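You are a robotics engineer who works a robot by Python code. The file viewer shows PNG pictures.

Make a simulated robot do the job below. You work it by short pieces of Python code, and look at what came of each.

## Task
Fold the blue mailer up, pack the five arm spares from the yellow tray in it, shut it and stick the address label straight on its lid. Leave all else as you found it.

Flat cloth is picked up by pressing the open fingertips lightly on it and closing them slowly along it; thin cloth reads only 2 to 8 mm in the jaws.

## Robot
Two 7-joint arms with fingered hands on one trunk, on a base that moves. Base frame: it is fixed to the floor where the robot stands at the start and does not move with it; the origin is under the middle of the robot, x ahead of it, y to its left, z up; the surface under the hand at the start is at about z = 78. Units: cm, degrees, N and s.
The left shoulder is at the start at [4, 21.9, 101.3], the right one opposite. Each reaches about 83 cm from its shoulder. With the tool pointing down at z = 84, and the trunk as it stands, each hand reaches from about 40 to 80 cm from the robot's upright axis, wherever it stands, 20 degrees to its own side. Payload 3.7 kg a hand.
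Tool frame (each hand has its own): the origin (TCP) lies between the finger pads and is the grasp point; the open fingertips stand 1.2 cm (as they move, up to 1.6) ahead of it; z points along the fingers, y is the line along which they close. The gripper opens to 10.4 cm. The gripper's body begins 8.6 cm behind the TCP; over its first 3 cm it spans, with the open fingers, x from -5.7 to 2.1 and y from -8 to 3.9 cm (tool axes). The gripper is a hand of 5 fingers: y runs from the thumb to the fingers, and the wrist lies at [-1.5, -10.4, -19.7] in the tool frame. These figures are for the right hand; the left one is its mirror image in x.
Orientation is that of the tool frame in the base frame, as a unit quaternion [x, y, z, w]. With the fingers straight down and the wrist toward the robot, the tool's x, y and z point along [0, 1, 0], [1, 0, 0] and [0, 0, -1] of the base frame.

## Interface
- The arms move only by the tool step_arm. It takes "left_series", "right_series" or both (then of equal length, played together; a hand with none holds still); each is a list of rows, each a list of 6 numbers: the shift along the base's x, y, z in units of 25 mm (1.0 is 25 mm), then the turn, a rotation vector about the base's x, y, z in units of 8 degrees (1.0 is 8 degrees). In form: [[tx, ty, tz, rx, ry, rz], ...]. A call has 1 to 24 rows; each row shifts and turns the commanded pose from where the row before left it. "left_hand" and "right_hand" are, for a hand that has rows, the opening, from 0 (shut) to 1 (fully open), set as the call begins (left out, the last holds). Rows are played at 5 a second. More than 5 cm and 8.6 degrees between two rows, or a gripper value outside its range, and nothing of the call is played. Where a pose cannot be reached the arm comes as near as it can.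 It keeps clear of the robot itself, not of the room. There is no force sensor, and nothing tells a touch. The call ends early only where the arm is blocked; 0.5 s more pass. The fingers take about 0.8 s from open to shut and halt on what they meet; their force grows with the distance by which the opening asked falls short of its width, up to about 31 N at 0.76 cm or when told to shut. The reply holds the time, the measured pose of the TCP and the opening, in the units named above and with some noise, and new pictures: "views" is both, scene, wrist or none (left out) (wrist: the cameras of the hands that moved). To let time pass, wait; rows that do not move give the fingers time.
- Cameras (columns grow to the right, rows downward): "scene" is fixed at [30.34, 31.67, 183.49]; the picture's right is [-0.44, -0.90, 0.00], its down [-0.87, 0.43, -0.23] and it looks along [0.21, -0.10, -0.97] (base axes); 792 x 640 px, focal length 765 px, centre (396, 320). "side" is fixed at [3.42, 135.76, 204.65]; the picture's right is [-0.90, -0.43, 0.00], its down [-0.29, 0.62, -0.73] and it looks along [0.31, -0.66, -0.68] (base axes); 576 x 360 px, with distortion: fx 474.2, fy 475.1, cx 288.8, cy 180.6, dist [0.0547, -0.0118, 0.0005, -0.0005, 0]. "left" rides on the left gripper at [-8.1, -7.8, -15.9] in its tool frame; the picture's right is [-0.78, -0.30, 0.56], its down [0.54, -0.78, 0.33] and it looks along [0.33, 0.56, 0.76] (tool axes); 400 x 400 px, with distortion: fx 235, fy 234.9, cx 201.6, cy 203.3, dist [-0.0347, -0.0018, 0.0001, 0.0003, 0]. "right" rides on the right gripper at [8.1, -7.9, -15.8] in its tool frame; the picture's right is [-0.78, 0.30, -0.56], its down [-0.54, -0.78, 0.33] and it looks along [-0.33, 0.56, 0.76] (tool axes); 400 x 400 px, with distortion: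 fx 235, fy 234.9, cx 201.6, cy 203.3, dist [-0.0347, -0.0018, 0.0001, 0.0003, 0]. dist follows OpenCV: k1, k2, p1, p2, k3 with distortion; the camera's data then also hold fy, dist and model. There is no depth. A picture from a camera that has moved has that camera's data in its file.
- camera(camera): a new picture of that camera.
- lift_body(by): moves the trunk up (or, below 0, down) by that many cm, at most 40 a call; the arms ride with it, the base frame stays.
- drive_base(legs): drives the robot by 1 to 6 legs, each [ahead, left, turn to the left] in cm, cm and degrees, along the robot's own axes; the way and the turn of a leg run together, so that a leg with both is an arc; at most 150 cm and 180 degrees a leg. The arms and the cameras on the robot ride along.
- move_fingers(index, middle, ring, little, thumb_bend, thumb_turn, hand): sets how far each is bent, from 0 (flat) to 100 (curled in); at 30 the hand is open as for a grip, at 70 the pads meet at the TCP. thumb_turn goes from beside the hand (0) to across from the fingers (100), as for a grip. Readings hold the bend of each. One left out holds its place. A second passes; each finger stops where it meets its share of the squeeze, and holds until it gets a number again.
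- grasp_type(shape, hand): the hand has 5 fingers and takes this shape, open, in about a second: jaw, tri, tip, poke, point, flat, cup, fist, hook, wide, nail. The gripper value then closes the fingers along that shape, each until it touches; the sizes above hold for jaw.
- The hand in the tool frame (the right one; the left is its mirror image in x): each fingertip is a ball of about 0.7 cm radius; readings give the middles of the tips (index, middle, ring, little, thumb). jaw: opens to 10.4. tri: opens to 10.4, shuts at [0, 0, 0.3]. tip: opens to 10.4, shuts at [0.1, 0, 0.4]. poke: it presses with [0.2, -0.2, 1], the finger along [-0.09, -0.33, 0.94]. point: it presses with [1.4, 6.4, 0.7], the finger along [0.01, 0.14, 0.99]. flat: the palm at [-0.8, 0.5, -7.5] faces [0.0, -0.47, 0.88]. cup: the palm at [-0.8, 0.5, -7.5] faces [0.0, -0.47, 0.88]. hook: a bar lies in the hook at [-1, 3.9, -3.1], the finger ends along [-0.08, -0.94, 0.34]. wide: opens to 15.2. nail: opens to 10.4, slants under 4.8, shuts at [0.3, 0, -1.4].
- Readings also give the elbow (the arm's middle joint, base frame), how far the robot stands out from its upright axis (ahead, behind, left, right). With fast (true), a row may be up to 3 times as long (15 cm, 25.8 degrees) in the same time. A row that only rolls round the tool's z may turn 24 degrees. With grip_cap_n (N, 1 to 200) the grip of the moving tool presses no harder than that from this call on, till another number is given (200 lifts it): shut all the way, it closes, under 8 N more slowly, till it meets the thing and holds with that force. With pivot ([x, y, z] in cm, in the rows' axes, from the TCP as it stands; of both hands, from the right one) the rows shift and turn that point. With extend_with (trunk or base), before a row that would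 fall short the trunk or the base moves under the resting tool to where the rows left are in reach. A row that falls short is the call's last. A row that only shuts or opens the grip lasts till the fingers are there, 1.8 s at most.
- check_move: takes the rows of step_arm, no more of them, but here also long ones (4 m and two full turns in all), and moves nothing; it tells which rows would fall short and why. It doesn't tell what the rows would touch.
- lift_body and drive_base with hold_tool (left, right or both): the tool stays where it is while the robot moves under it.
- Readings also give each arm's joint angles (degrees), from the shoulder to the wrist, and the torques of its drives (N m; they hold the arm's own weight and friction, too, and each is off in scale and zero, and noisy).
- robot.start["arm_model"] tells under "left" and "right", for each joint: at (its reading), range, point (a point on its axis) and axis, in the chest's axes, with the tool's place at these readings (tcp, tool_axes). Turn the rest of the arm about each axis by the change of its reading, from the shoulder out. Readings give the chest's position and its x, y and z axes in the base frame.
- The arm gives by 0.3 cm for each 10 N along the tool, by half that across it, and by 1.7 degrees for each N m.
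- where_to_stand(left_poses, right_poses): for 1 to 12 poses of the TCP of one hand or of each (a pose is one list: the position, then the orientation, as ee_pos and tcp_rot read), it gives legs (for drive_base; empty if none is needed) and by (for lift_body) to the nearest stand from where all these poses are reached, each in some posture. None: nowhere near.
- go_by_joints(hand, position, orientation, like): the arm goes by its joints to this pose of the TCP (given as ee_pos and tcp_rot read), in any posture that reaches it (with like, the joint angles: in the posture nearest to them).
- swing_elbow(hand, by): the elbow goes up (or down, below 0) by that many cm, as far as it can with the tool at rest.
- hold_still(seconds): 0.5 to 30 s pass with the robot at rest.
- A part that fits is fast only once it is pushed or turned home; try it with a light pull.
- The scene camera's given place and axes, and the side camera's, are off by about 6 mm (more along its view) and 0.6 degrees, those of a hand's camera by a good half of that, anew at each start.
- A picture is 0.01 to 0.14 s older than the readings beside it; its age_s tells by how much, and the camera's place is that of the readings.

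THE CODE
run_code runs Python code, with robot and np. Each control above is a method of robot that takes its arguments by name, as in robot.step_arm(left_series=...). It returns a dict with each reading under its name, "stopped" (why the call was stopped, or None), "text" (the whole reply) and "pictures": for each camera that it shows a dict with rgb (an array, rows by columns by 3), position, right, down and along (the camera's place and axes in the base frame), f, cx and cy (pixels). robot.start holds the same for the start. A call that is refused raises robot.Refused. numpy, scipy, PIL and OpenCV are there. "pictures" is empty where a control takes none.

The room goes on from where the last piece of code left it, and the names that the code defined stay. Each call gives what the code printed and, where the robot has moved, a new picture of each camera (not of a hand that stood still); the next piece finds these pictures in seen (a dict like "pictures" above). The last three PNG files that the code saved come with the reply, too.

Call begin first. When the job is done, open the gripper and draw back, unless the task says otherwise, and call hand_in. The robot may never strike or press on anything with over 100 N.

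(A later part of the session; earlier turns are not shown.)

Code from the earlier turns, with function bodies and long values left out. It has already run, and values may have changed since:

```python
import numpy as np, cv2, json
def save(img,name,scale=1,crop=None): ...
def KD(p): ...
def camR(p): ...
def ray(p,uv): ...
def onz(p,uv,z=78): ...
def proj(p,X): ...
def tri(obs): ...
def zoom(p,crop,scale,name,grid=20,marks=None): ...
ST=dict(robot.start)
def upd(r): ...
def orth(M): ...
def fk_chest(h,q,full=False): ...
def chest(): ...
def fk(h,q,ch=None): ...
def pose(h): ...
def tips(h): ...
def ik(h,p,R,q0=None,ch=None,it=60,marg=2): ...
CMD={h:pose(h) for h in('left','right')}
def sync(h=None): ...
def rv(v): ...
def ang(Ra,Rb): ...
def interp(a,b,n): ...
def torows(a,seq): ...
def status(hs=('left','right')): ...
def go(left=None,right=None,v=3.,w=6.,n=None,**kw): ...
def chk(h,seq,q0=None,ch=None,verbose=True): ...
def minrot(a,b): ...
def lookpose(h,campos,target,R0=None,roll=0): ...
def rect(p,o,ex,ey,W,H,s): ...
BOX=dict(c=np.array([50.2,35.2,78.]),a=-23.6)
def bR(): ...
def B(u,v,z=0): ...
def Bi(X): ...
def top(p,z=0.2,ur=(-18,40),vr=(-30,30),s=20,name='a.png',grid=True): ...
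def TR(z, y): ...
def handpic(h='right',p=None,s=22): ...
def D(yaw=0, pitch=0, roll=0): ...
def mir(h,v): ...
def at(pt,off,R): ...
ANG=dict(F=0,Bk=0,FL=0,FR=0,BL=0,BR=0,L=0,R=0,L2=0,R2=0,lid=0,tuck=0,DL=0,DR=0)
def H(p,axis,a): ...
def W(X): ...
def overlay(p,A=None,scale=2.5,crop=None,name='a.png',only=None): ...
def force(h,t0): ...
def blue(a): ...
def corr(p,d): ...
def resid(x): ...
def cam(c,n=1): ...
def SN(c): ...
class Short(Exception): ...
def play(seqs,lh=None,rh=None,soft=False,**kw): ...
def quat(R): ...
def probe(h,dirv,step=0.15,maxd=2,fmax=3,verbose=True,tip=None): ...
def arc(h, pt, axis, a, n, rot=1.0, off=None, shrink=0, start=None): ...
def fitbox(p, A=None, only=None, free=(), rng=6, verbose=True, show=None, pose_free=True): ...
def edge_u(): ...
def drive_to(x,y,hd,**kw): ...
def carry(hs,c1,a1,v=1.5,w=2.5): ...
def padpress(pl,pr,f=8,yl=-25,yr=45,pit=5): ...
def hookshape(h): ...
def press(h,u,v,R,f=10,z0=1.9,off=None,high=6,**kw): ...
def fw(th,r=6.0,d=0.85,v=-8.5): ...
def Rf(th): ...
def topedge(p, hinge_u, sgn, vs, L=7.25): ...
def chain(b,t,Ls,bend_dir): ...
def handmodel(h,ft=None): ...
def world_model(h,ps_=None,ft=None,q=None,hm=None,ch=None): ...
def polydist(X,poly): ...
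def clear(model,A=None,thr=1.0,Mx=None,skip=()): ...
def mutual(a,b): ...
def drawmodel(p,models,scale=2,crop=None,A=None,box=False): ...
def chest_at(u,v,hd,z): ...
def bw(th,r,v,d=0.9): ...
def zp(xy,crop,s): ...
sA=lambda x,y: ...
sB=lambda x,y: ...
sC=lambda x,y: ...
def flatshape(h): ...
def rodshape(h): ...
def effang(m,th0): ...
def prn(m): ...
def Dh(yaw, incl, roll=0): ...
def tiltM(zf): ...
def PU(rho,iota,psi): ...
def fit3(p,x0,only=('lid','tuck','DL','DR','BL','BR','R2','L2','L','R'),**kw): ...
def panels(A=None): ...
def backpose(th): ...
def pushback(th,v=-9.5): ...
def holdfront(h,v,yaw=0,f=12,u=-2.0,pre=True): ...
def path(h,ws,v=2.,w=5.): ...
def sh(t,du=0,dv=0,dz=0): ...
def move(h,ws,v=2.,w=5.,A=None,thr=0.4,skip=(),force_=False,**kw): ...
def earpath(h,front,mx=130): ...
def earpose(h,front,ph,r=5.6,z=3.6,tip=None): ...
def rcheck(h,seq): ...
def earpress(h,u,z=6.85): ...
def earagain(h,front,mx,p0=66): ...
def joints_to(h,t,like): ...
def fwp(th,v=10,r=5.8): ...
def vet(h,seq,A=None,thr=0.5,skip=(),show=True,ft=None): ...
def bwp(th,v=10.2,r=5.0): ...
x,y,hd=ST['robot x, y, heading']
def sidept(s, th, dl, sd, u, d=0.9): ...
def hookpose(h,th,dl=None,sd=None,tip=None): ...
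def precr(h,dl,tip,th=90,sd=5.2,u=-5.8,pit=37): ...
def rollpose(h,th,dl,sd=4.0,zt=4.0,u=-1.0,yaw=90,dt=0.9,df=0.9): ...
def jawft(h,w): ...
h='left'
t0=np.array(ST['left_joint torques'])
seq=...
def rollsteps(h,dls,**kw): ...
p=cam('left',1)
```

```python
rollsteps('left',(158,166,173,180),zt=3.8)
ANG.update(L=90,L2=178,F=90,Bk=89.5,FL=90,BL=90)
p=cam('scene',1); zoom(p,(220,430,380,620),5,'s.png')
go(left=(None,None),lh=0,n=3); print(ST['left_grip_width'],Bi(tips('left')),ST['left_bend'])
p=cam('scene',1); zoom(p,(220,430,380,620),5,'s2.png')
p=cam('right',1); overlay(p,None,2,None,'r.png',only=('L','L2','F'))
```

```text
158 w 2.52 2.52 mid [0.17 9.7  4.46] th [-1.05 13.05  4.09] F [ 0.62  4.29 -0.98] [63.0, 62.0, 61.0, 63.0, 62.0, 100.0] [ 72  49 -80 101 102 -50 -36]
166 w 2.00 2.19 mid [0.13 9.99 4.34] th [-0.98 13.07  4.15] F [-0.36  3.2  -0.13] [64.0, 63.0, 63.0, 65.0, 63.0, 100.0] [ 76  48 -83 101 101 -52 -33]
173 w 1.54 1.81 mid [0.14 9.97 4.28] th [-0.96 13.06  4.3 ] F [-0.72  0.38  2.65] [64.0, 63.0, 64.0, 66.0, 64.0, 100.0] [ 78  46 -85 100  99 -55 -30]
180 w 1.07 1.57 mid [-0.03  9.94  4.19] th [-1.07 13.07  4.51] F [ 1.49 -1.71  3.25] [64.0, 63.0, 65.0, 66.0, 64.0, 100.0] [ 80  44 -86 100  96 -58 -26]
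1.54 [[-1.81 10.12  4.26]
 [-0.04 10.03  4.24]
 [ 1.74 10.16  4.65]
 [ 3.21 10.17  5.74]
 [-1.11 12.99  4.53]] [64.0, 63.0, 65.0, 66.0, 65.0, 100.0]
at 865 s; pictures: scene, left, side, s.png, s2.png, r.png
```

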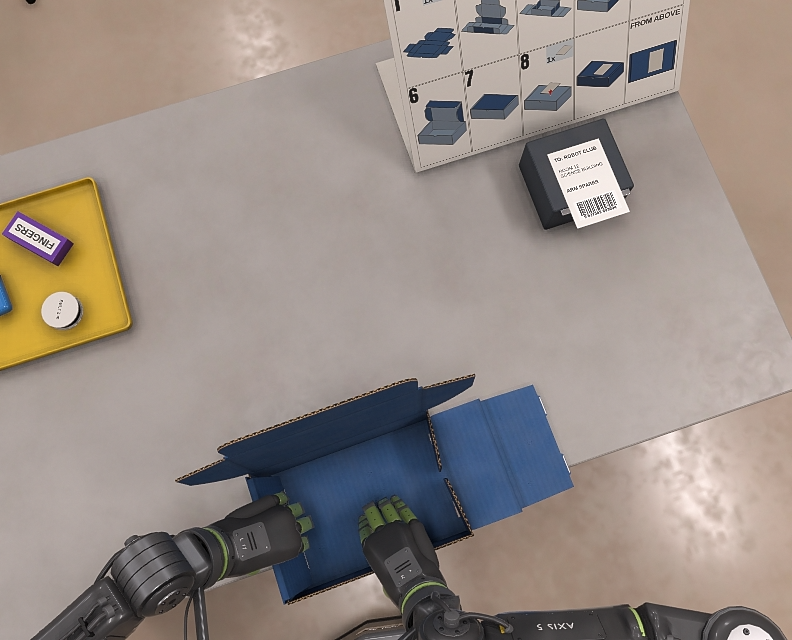

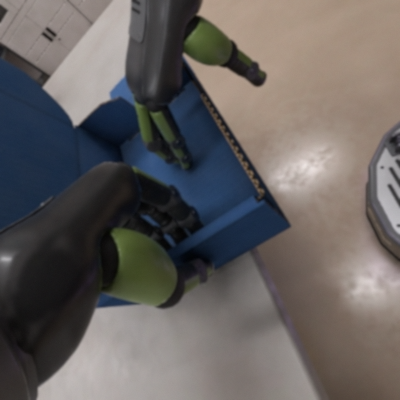

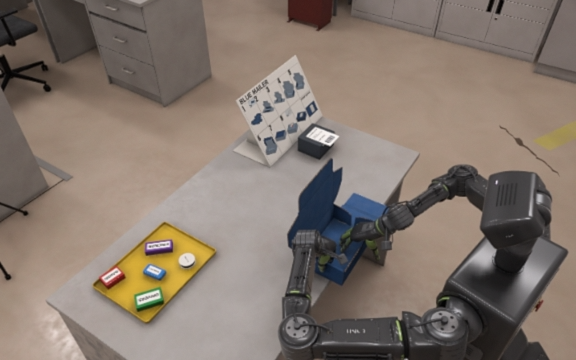

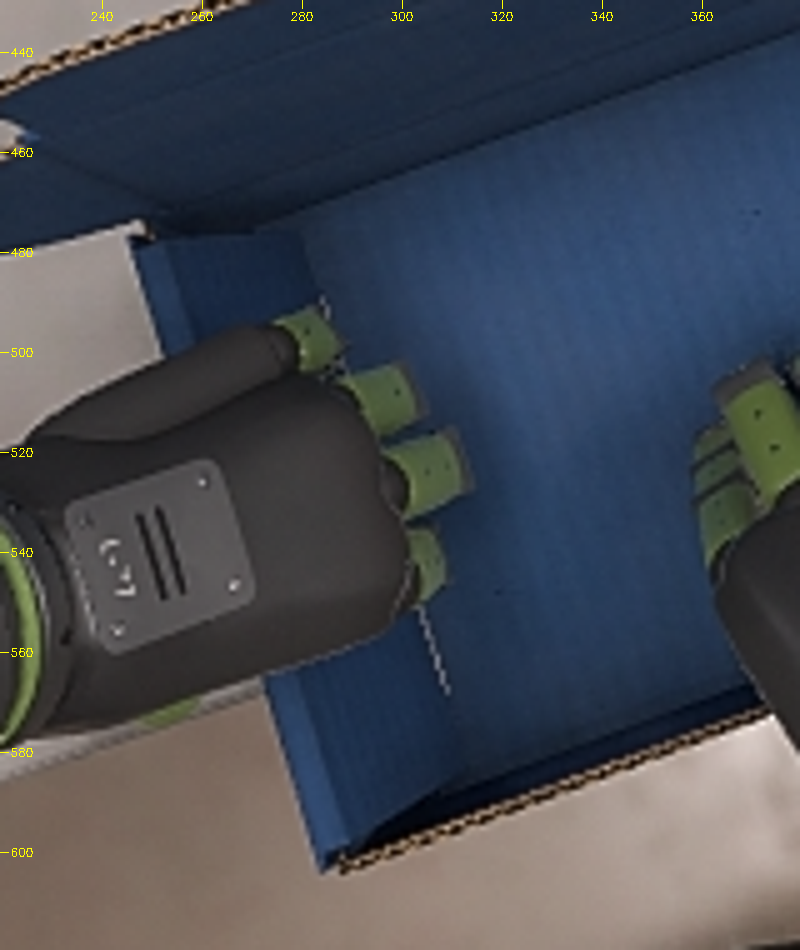

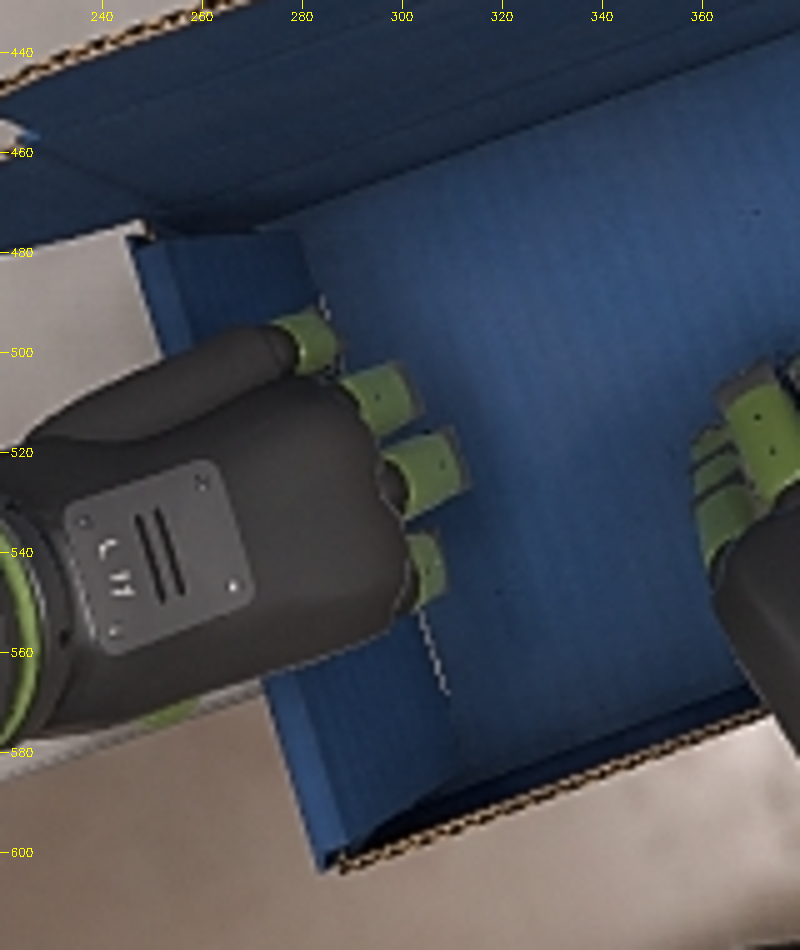

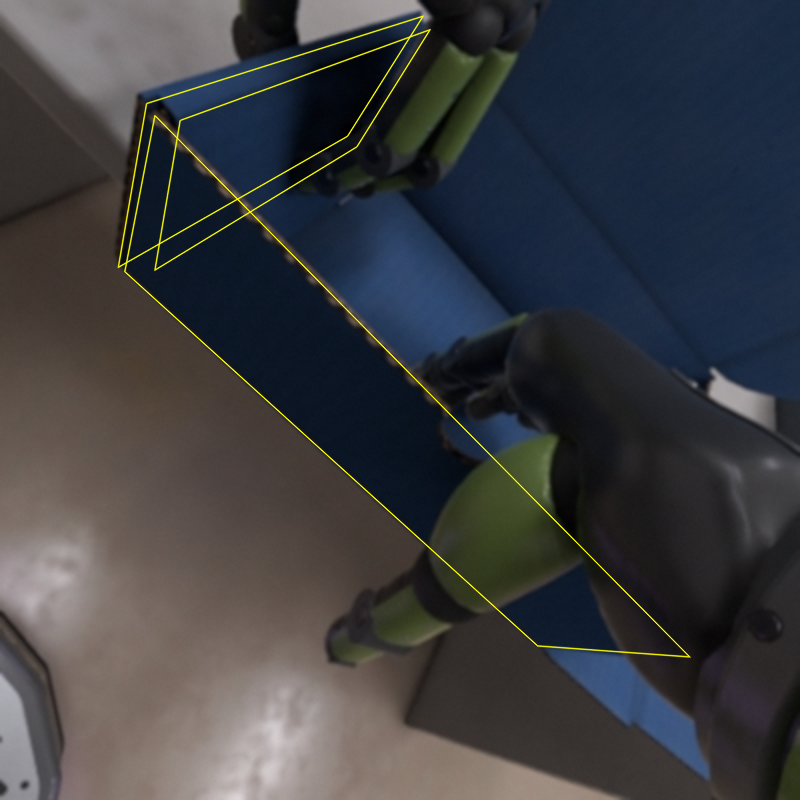

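```python
p=cam('scene',4)
for z in (0.3,0.7):
    print(z,Bi(onz(p,[(303.7,551),(309,568),(284,489),(279,476),(312,583.5)],78+z)))
print(Bi(onz(p,[(246.5,478),(252,477),(284.5,603),(289,598)],78+7.7)))
pr=cam('right',4); zoom(pr,(110,40,230,140),8,'r.png'); top(p,0.3,(-10,10),(4,16),45,'t.png')
zoom(p,(400,400,490,550),6,'s.png')
```

```text
0.3 [[-3.1   9.39  0.3 ]
 [-5.37  9.4   0.3 ]
 [ 5.39  9.41  0.3 ]
 [ 7.25  9.52  0.3 ]
 [-7.34  9.63  0.3 ]]
0.7 [[-3.09  9.34  0.7 ]
 [-5.35  9.35  0.7 ]
 [ 5.36  9.35  0.7 ]
 [ 7.21  9.47  0.7 ]
 [-7.31  9.58  0.7 ]]
[[ 7.78 12.41  7.7 ]
 [ 7.67 11.73  7.7 ]
 [-7.92 12.43  7.7 ]
 [-7.56 11.74  7.7 ]]
at 869 s; pictures: r.png, t.png, s.png
```

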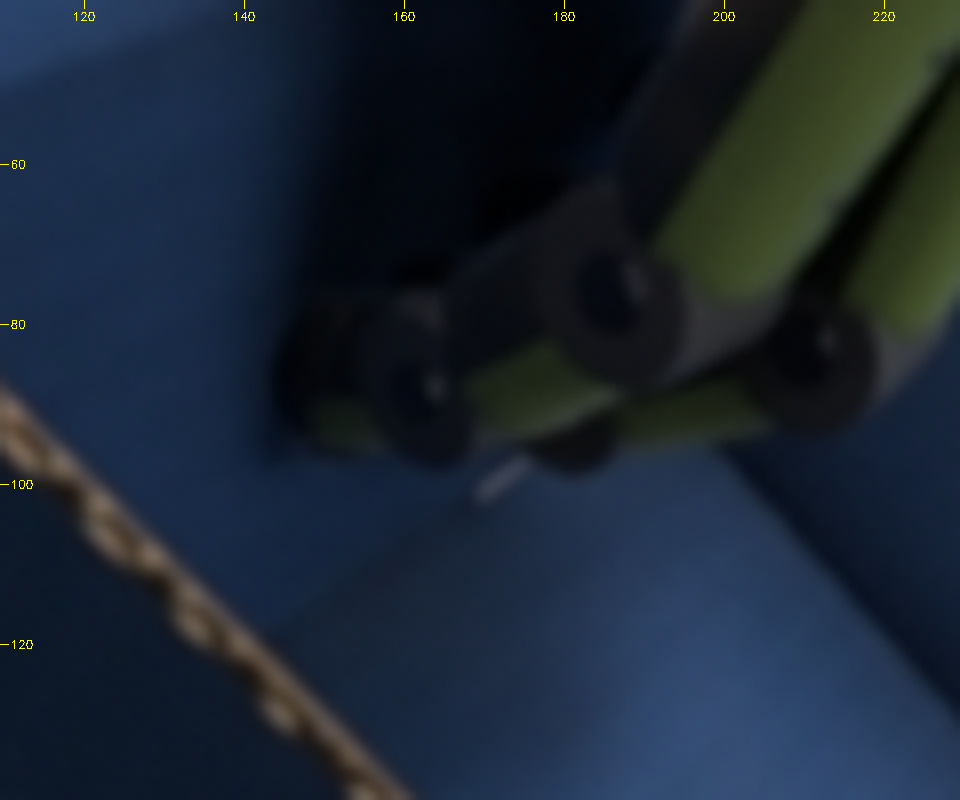

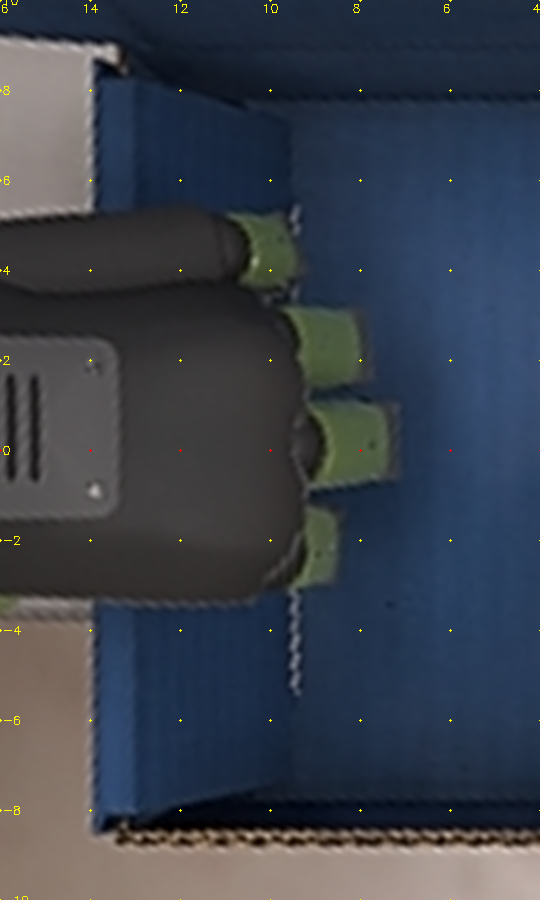

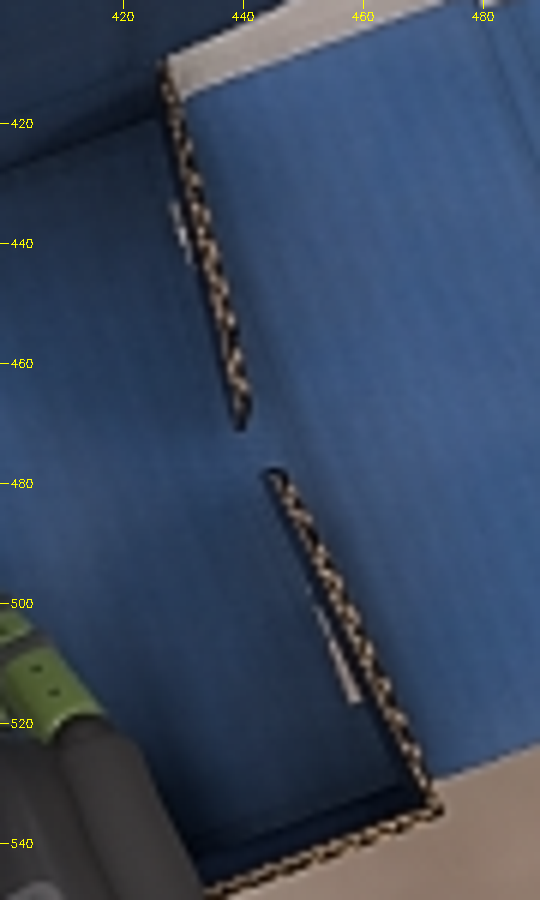

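```python
h='left'; status([h]); t0=np.array(ST['left_joint torques'])
for i in range(4):
    go(left=sh(CMD[h],0,0,0.25),lh=0,n=1); print(ST['left_grip_width'],Bi(tips(h))[[1,4]].ravel(),force(h,t0)@bR(),(pose(h)[0]-CMD[h][0])@bR())
p=cam('scene',2); top(p,0.3,(-10,10),(4,16),45,'t.png')
```

```text
left p [32.68 48.08 82.67] err [-0.1  -0.24  0.6 ] 0.9deg w 1.54 q [ 80  44 -86 100  96 -58 -26]
1.51 [ 0.06 10.11  4.25 -1.05 13.01  4.53] [ 0.26  0.65 -3.41] [ 0.02 -0.17  0.37]
1.54 [-0.02 10.12  4.25 -1.03 12.97  4.51] [ 0.52 -0.77 -6.72] [-0.01 -0.14  0.14]
1.54 [-0.21  9.96  4.19 -1.18 12.92  4.63] [-0.81 -0.45 -9.27] [-0.19 -0.29 -0.16]
1.54 [-0.31 10.04  4.43 -1.28 12.99  4.88] [ -0.16  -0.09 -12.2 ] [-0.29 -0.22 -0.17]
at 875 s; pictures: scene, side, t.png
```

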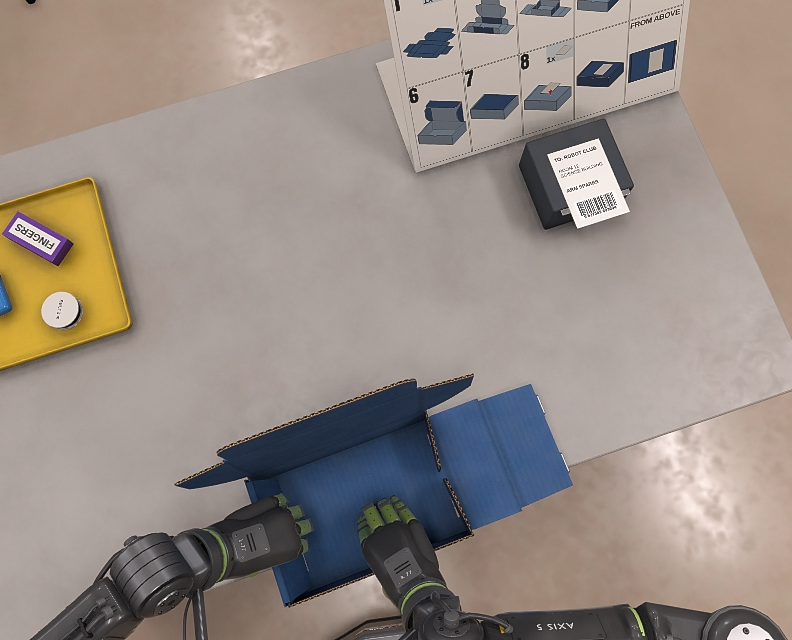

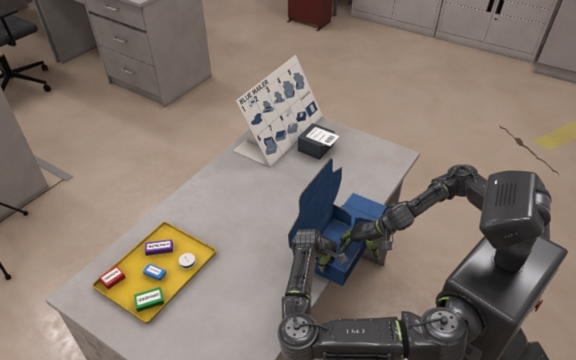

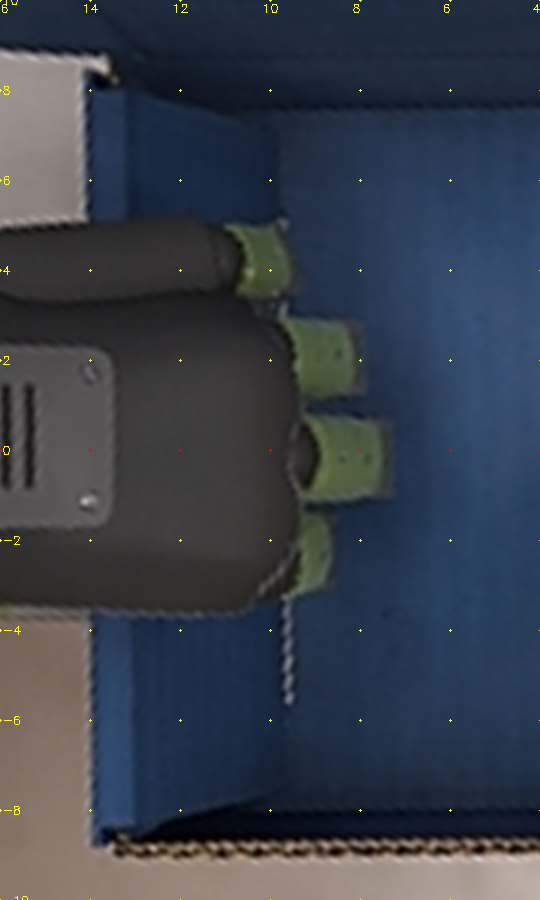

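```python
h='left'; go(left=sh(CMD[h],0,0,-0.5),n=1)
rollsteps(h,(150,135,120),zt=3.9)
p=cam('scene',2); top(p,0.3,(-10,10),(2,16),35,'t0.png')
for d in (120,135,150,165,180):
    t,w,pit=rollpose(h,90,d,sd=5.9,zt=1.9); print(d,'w %.2f pit %.0f'%(w,pit),Bi(t[0]).round(1),end=' '); vet('left',[t],dict(L=90,L2=d),0.3,ft=jawft('left',w))
```

```text
150 w 3.00 3.07 mid [-0.25  9.1   4.97] th [-1.32 13.49  4.13] F [0.03 1.99 1.18] [57.0, 59.0, 60.0, 60.0, 57.0, 100.0] [ 71  50 -79 102 105 -47 -39]
135 w 3.88 3.83 mid [0.1  8.35 5.75] th [-1.1  13.54  3.98] F [ 2.8  -1.55 -1.46] [55.0, 55.0, 55.0, 55.0, 54.0, 100.0] [ 65  53 -74 101 113 -43 -49]
120 w 4.67 4.57 mid [0.07 7.95 6.91] th [-1.02 13.56  4.08] F [ 3.44 -2.68 -1.64] [52.0, 52.0, 52.0, 52.0, 52.0, 100.0] [ 59  54 -69 100 123 -40 -60]
120 w 6.62 pit 29 [-1.   9.8  4.2] vet left ik 0.00  {'L:thumb3': 0.1, 'L2:middle3': 0.1, 'L2:index3': 0.1} other (4.0, 'index3', 'index1') printer 48.7
135 w 5.36 pit 21 [-1.  10.2  3.5] vet left ik 0.00  {'L:thumb3': 0.1, 'L2:middle3': 0.1, 'L2:index3': 0.1} other (4.4, 'index2', 'index1') printer 49.1
150 w 4.00 pit 13 [-1.  10.6  2.9] vet left ik 0.00  {'L:thumb3': 0.1, 'L2:middle3': 0.1, 'L2:index3': 0.1, 'L2:ring3': 0.3} other (5.1, 'index2', 'index1') printer 49.4
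165 w 2.56 pit 5 [-1.  11.2  2.4] vet left ik 0.00  {'L:thumb3': 0.1, 'L2:middle3': 0.1, 'L2:index3': 0.1, 'L2:ring3': 0.2} other (5.4, 'middle1', 'index1') printer 49.7
180 w 1.07 pit -5 [-1.  11.9  2.2] vet left ik 0.00  {'L2:middle3': 0.0, 'L2:index3': 0.0, 'L:thumb3': 0.1, 'L2:ring3': 0.1} other (6.0, 'middle1', 'index1') printer 49.9
at 882 s; pictures: scene, left, side, t0.png
```

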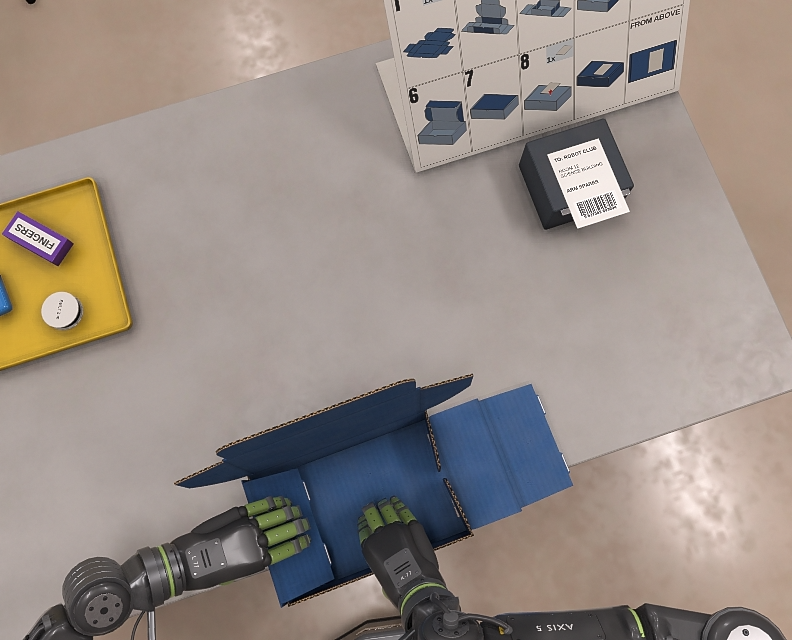

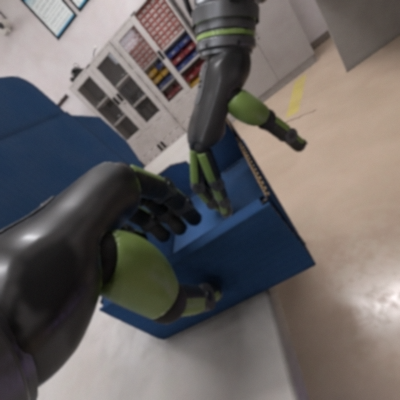

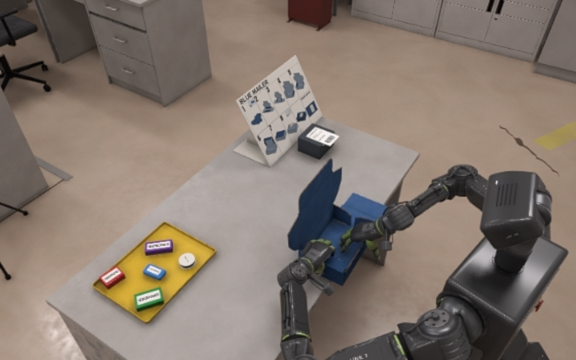

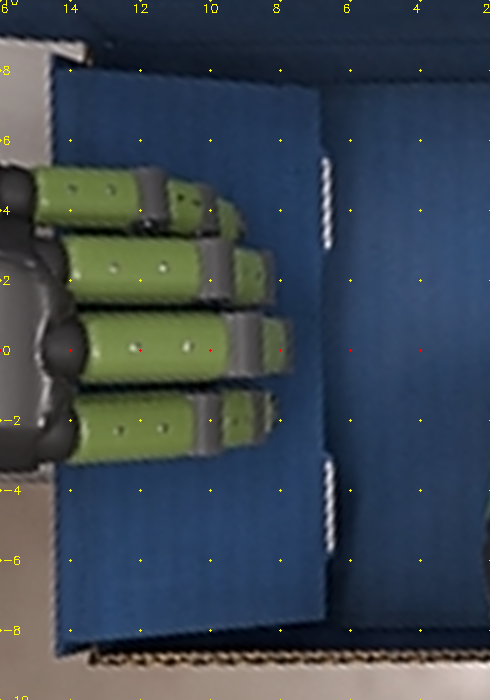

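```python
h='left'; KW=dict(sd=5.8,zt=2.0,df=0.85)
t,w,pit=rollpose(h,90,115,**KW); go(left=(None,None),lh=w/10.4,n=2); go(left=t,n=3)
rollsteps(h,(128,139,149,158,165,172),**KW)
p=cam('scene',2); top(p,0.3,(-10,10),(2,16),35,'t0.png')
go(left=sh(rollpose(h,90,178,**KW)[0],0,0,0.3),lh=0,n=3); print(ST['left_grip_width'],Bi(tips('left')),ST['left_bend']); status()
p=cam('scene',2); top(p,0.3,(-10,10),(2,16),35,'t1.png')
p=cam('right',1); zoom(p,(40,0,260,220),4,'r.png')
```

```text
128 w 5.83 5.51 mid [-0.1   7.05  5.05] th [-1.17 13.29  2.31] F [-0.79  3.79 -0.46] [50.0, 49.0, 49.0, 49.0, 48.0, 100.0] [ 60  52 -72 100 119 -40 -57]
139 w 4.89 4.78 mid [-0.01  7.51  4.28] th [-0.97 13.39  2.31] F [-2.26  2.    1.69] [53.0, 53.0, 51.0, 52.0, 52.0, 100.0] [ 64  51 -76 100 112 -42 -49]
149 w 4.00 3.02 mid [0.14 9.12 3.16] th [-0.93 12.71  2.38] F [-2.09  9.32 -1.57] [63.0, 62.0, 58.0, 59.0, 59.0, 100.0] [ 69  50 -81 100 108 -44 -44]
158 w 3.16 3.19 mid [-0.02  9.03  2.96] th [-1.11 12.99  2.45] F [-2.67  2.08  1.78] [62.0, 61.0, 61.0, 61.0, 57.0, 100.0] [ 72  49 -83 100 104 -47 -38]
165 w 2.49 2.44 mid [-0.06  9.22  2.64] th [-1.24 12.78  2.47] F [-3.04  1.5   3.21] [61.0, 61.0, 62.0, 63.0, 61.0, 100.0] [ 74  48 -84 100 101 -49 -35]
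172 w 1.81 2.03 mid [0.03 9.5  2.69] th [-1.   12.66  2.58] F [-2.95 -0.66  6.53] [62.0, 62.0, 63.0, 65.0, 63.0, 100.0] [ 76  46 -85 100  98 -52 -32]
1.13 [[-1.71 10.85  2.43]
 [-0.09 10.84  2.41]
 [ 1.54 10.73  2.81]
 [ 3.18 10.7   3.95]
 [-1.24 12.72  2.68]] [67.0, 67.0, 67.0, 68.0, 66.0, 100.0]
left p [32.58 48.43 80.74] err [-0.2   0.18  0.15] 0.4deg w 1.13 q [ 78  45 -87 100  96 -55 -28]
right p [24.91 35.73 79.38] err [ 0.32 -0.11  0.77] 2.2deg w 9.77 q [ 69  34 -84 120  40 -76  64]
at 897 s; pictures: scene, left, side, t0.png, t1.png, r.png
```

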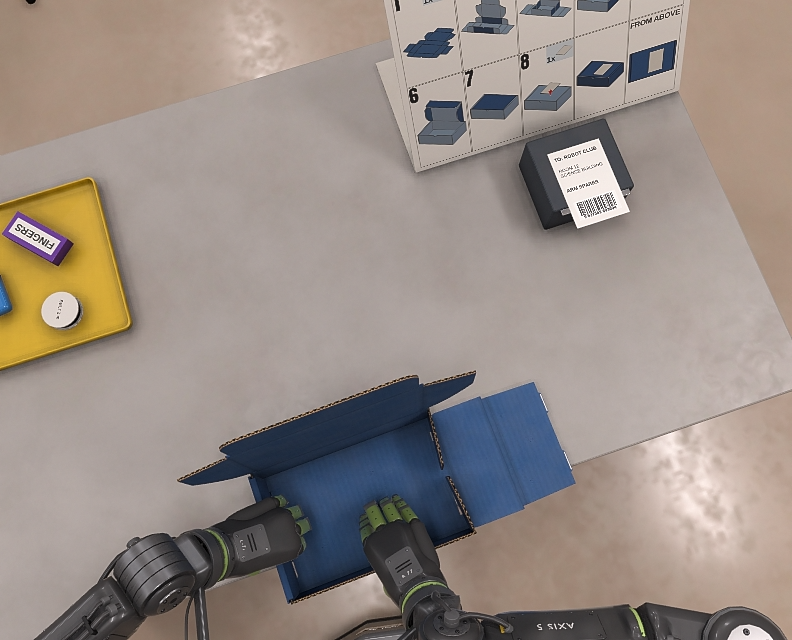

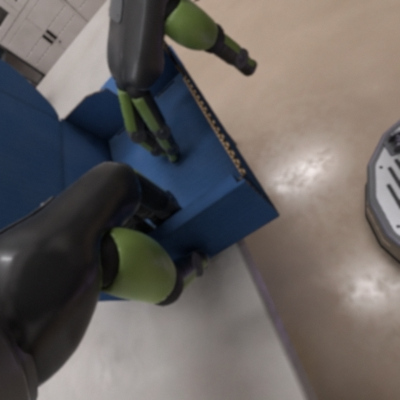

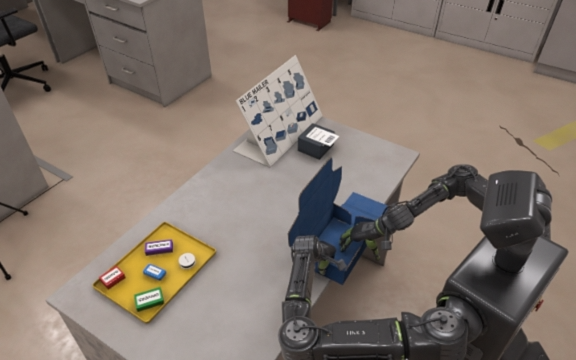

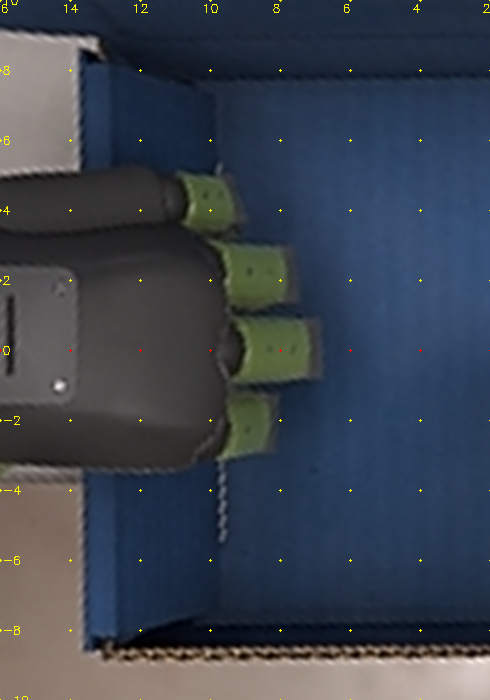

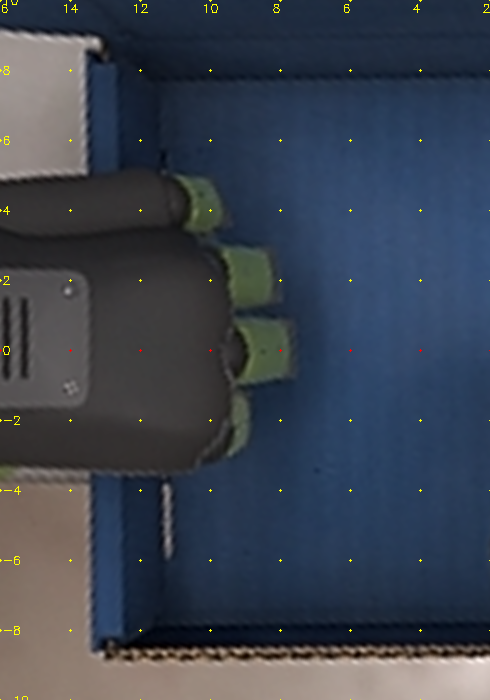

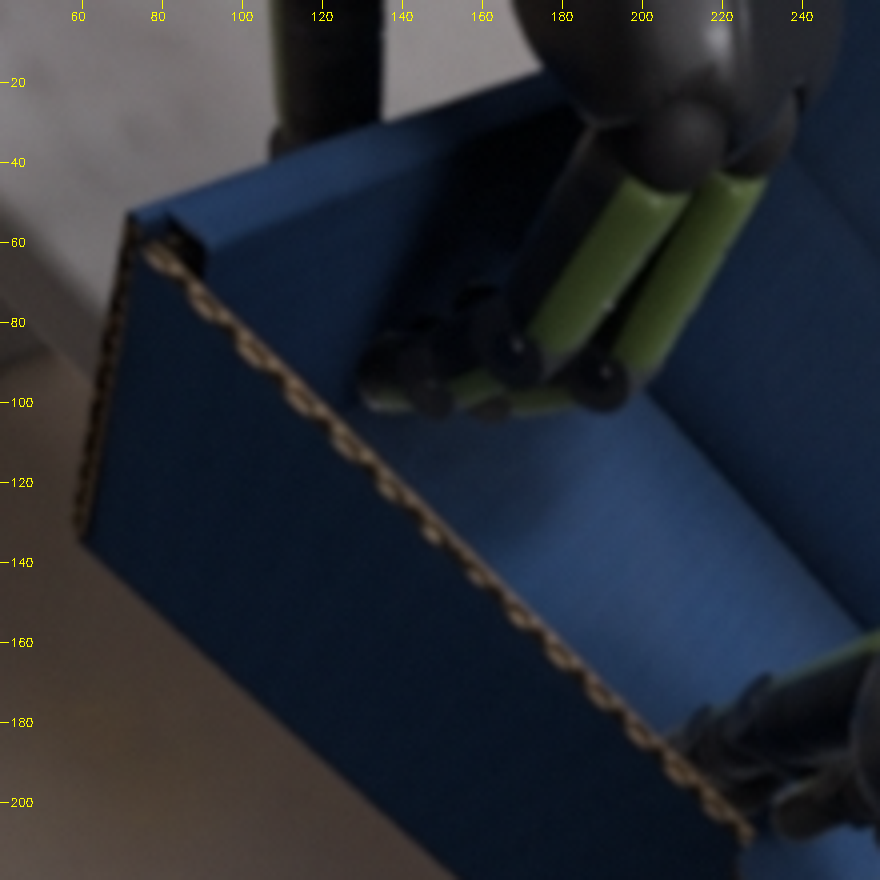

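```python
h='left'; go(left=(None,None),lh=0.35,n=3); print(Bi(tips(h)))
ANG.update(L=90,L2=180)
p=cam('scene',2); top(p,0.3,(-10,10),(2,16),35,'t0.png')
move(h,[sh(CMD[h],0,0,7),sh(CMD[h],-1,7,9)],thr=0.1,force_=True)
p=cam('scene',3); top(p,0.3,(-10,10),(-16,16),30,'t1.png')
p=cam('right',2); zoom(p,(40,0,260,220),4,'r.png')
```

```text
[[-1.71  9.41  2.09]
 [ 0.05  9.38  2.09]
 [ 1.72  9.35  2.47]
 [ 3.15  9.09  3.72]
 [-1.09 14.5   2.39]]
vet left ik 0.00  {} other (5.8, 'middle1', 'index1') printer 49.6
at 907 s; pictures: scene, left, side, t0.png, t1.png, r.png
```

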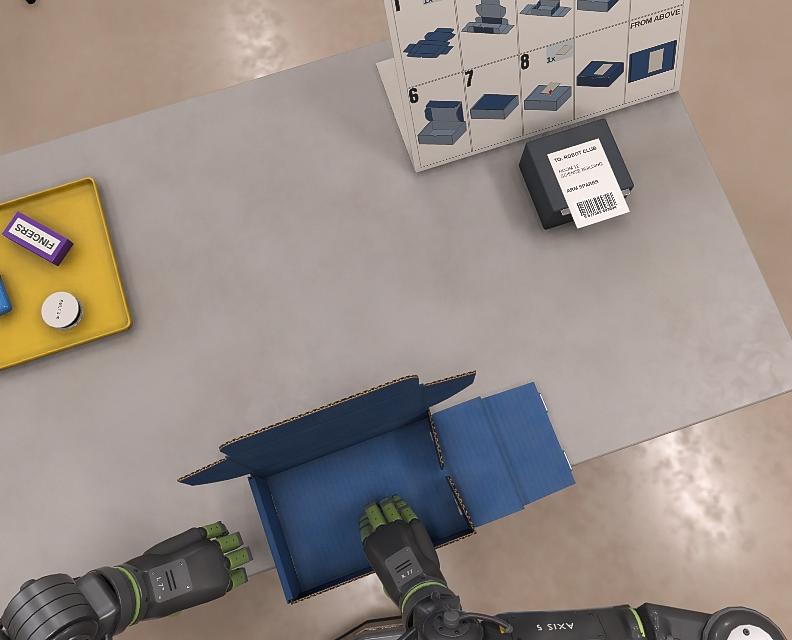

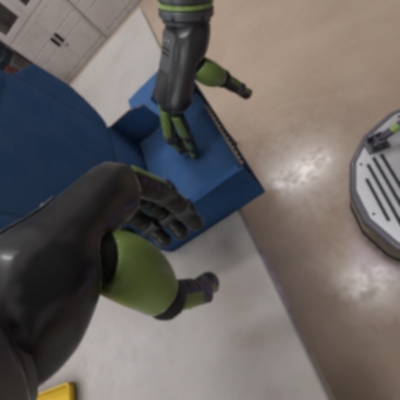

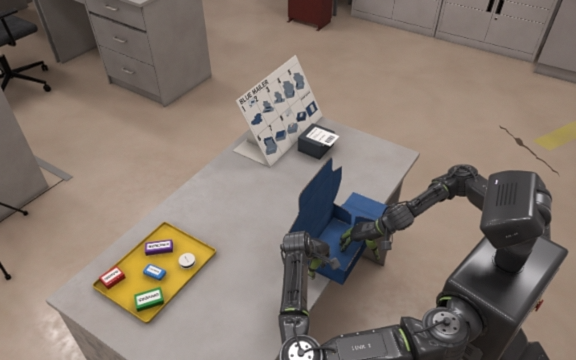

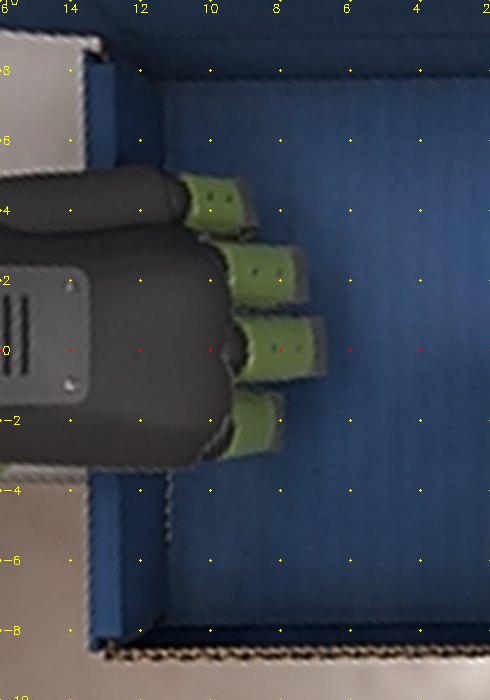

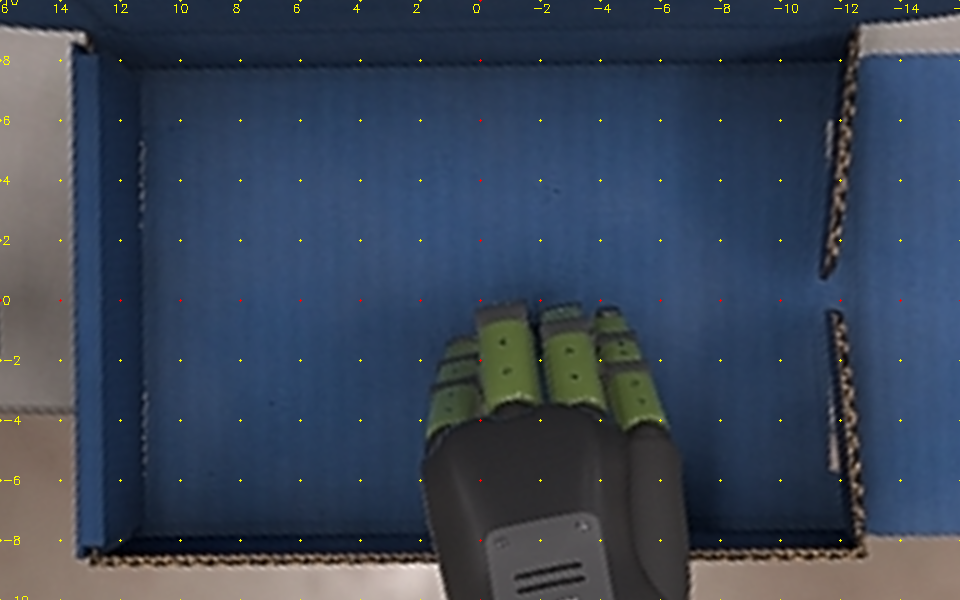

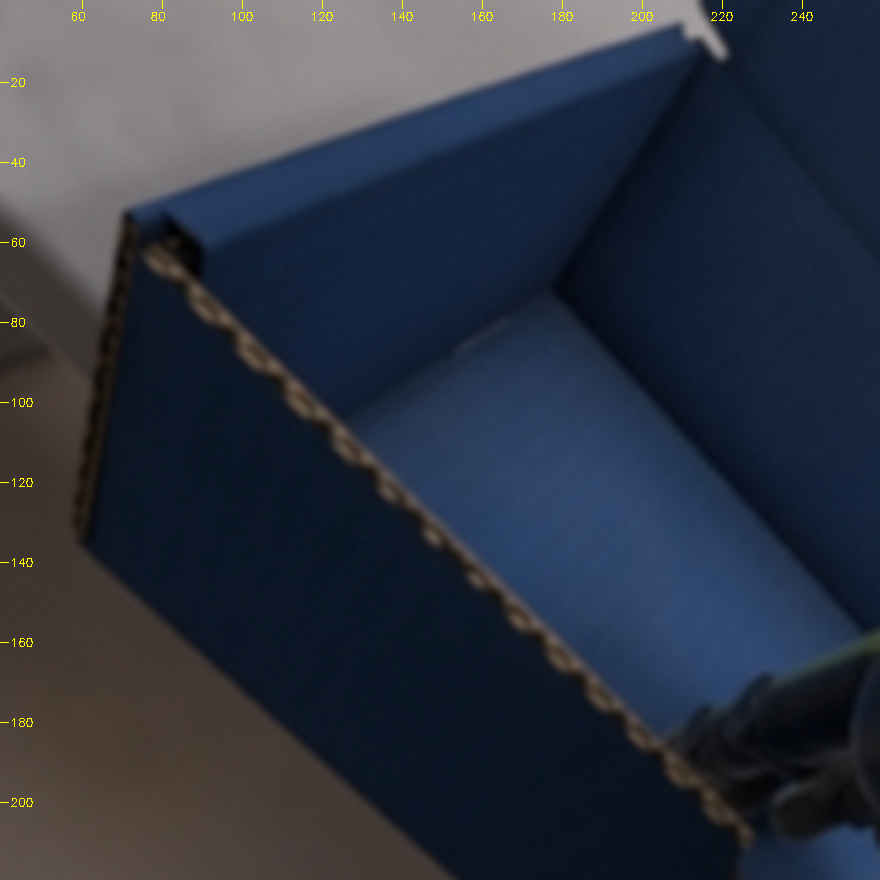

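```python
ANG.update(L=90,L2=180,F=89.5,Bk=89,FL=90,BL=90,lid=-1.5)
go(right=sh(CMD['right'],0,0,2),n=3)
move('right',[sh(CMD['right'],0,0,8),sh(CMD['right'],-8,-8,12)],thr=0.3)
p=cam('scene',3)
r=fitbox(p,only=('R2','R','lid','tuck','DL','DR','L'),free=('lid',)); ANG.update(r)
overlay(p,None,2.2,(160,350,600,620),'s.png'); print(edge_u(), Bi(np.r_[ST['robot x, y, heading'][:2],78]),ST['robot x, y, heading'],ST['stands out'],ST['chest position'])
```

```text
vet right ik 0.00  {} other (12.1, 'index1', 'middle1') printer 41.5
BOX [32.57 36.27 78.  ] -5.94 n 172 med 0.44 {'lid': -3.0}
-4.145376876338254 [-48.82  11.29   0.  ] [-14.81, 52.55, -18.4] [50.7, 39.2, 54.5, 53.4] [-14.72, 52.93, 107.7]
at 914 s; pictures: scene, right, side, s.png
```

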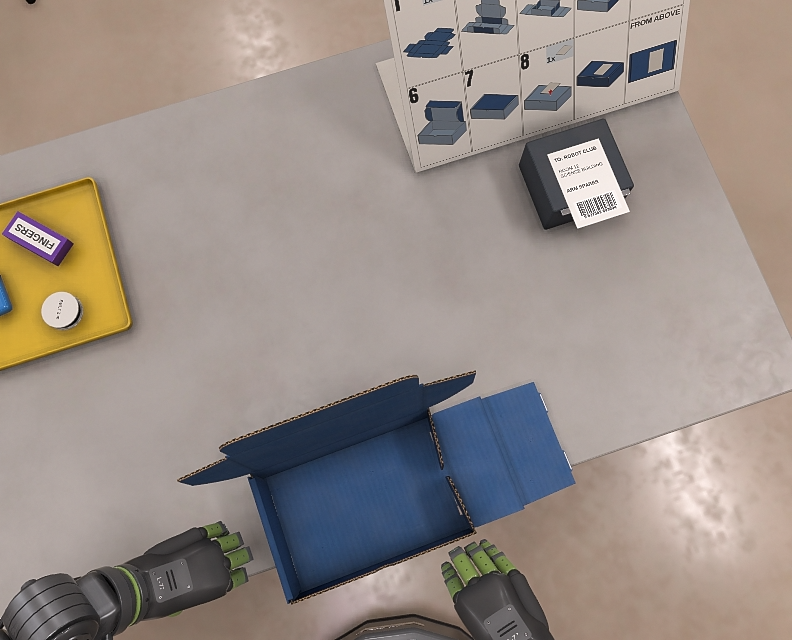

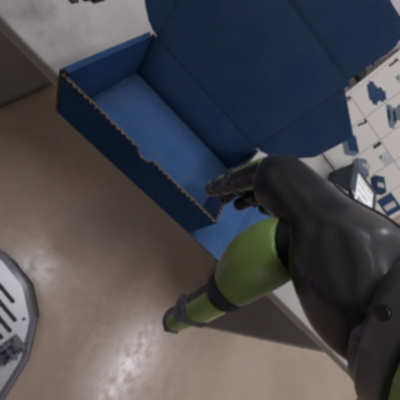

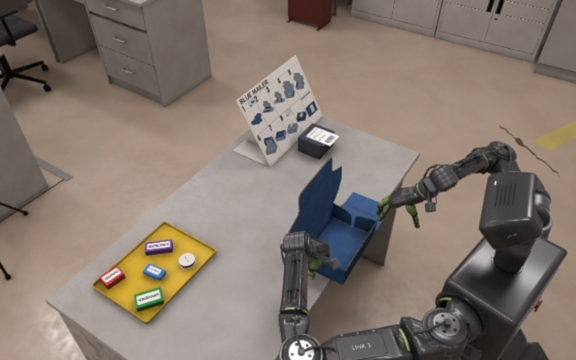

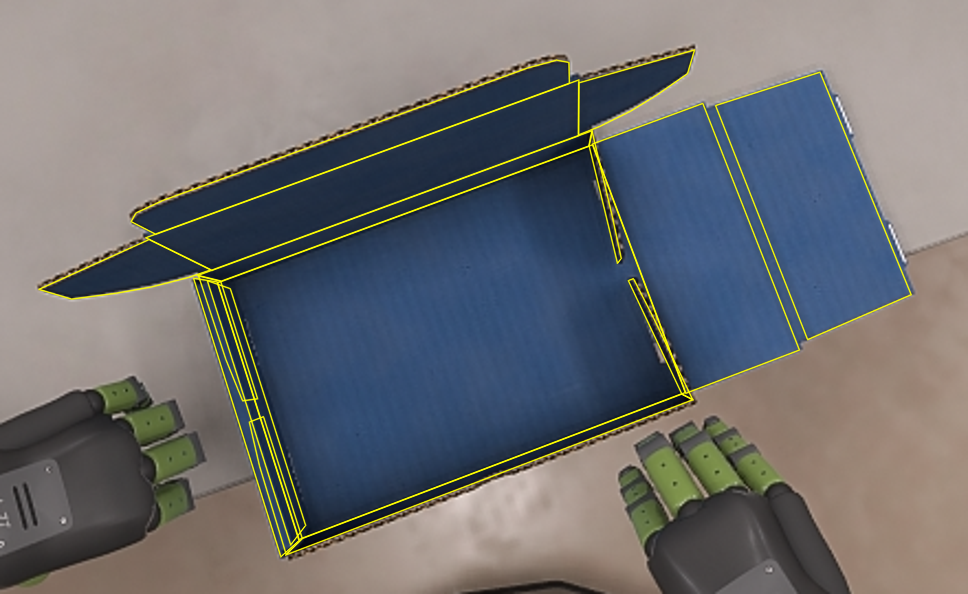

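```python
move('left',[(B(-10,24,18),D(-35,5))],v=2.5,w=6,lh=1.0)
move('right',[(B(-16,-14,18),D(15,15))],v=2.5,w=6)
x,y,_=B(-48.5,-11.5,0); drive_to(x,y,BOX['a']+12); status(); print(Bi(pose('left')[0]),Bi(pose('right')[0]))
hookshape('right')
```

```text
vet left ik 0.46 [ 99.  78. -80. 144.  78. -70.  47.] {} other (20.5, 'camera', 'camera') printer 58.0
left hand would fall short: row 10 (row 10: joint 4 at its end (1 is at the shoulder); short by 0.6 cm and 3.0 degrees; the last pose is in reach with the trunk moved by -5.0 cm; with extend_with the robot looks for a place from which the rows are in reach)
left fingertips at the last pose, as now bent (base frame): [[26.6, 59.2, 96.0], [27.8, 60.4, 96.0], [28.8, 61.7, 96.4], [29.8, 62.7, 97.6], [23.1, 63.0, 95.6]]
Traceback (most recent call last):
  File "code105", line 1, in <module>
    move('left',[(B(-10,24,18),D(-35,5))],v=2.5,w=6,lh=1.0)
    ~~~~^^^^^^^^^^^^^^^^^^^^^^^^^^^^^^^^^^^^^^^^^^^^^^^^^^^
  File "code65", line 23, in move
    if not vet(h,seq,A,thr,skip) and not force_: raise Short('path not clear')
                                                 ^^^^^^^^^^^^^^^^^^^^^^^^^^^^^
Short: path not clear
at 916 s; pictures: scene, side
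```

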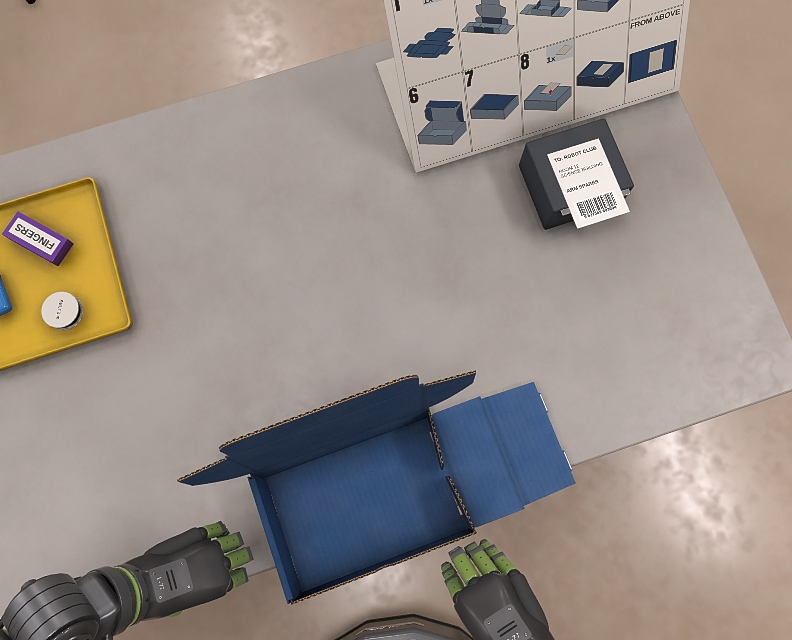

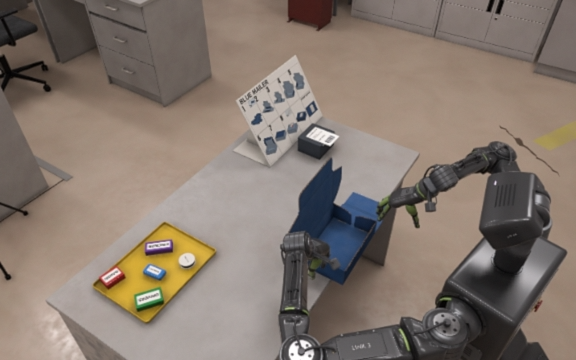

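```python
move('left',[(B(-4,20,16),D(-45,5))],v=2.5,w=6,lh=1.0)
move('right',[(B(-12,-18,16),D(15,10))],v=2.5,w=6)
x,y,_=B(-48.5,-11.5,0); drive_to(x,y,BOX['a']+12); status(); print(Bi(pose('left')[0]),Bi(pose('right')[0]))
hookshape('right')
```

```text
vet left ik 0.00  {} other (20.0, 'camera', 'camera') printer 57.5
vet right ik 0.00  {} other (22.7, 'camera', 'camera') printer 35.5
stand [-16.78, 30.29, 6.1] None
left p [22.85 52.56 94.08] err [0. 0. 0.] 0.0deg w 9.66 q [ 92  69 -82 131  75 -62  36]
right p [27.52 13.84 94.21] err [0. 0. 0.] 0.0deg w 9.73 q [ 75  75 -64 133  69 -61  35]
[-11.36  15.2   16.08] [ -2.71 -22.83  16.21]
right [95.0, 93.0, 95.0, 96.0, 39.0, 100.0] [[0.51, -1.22, -4.92], [-0.92, -0.44, -4.65], [-2.48, -0.71, -5.64], [-3.56, -0.78, -6.2], [0.12, -3.13, -1.53]]
at 932 s; pictures: scene, right, left, side
```

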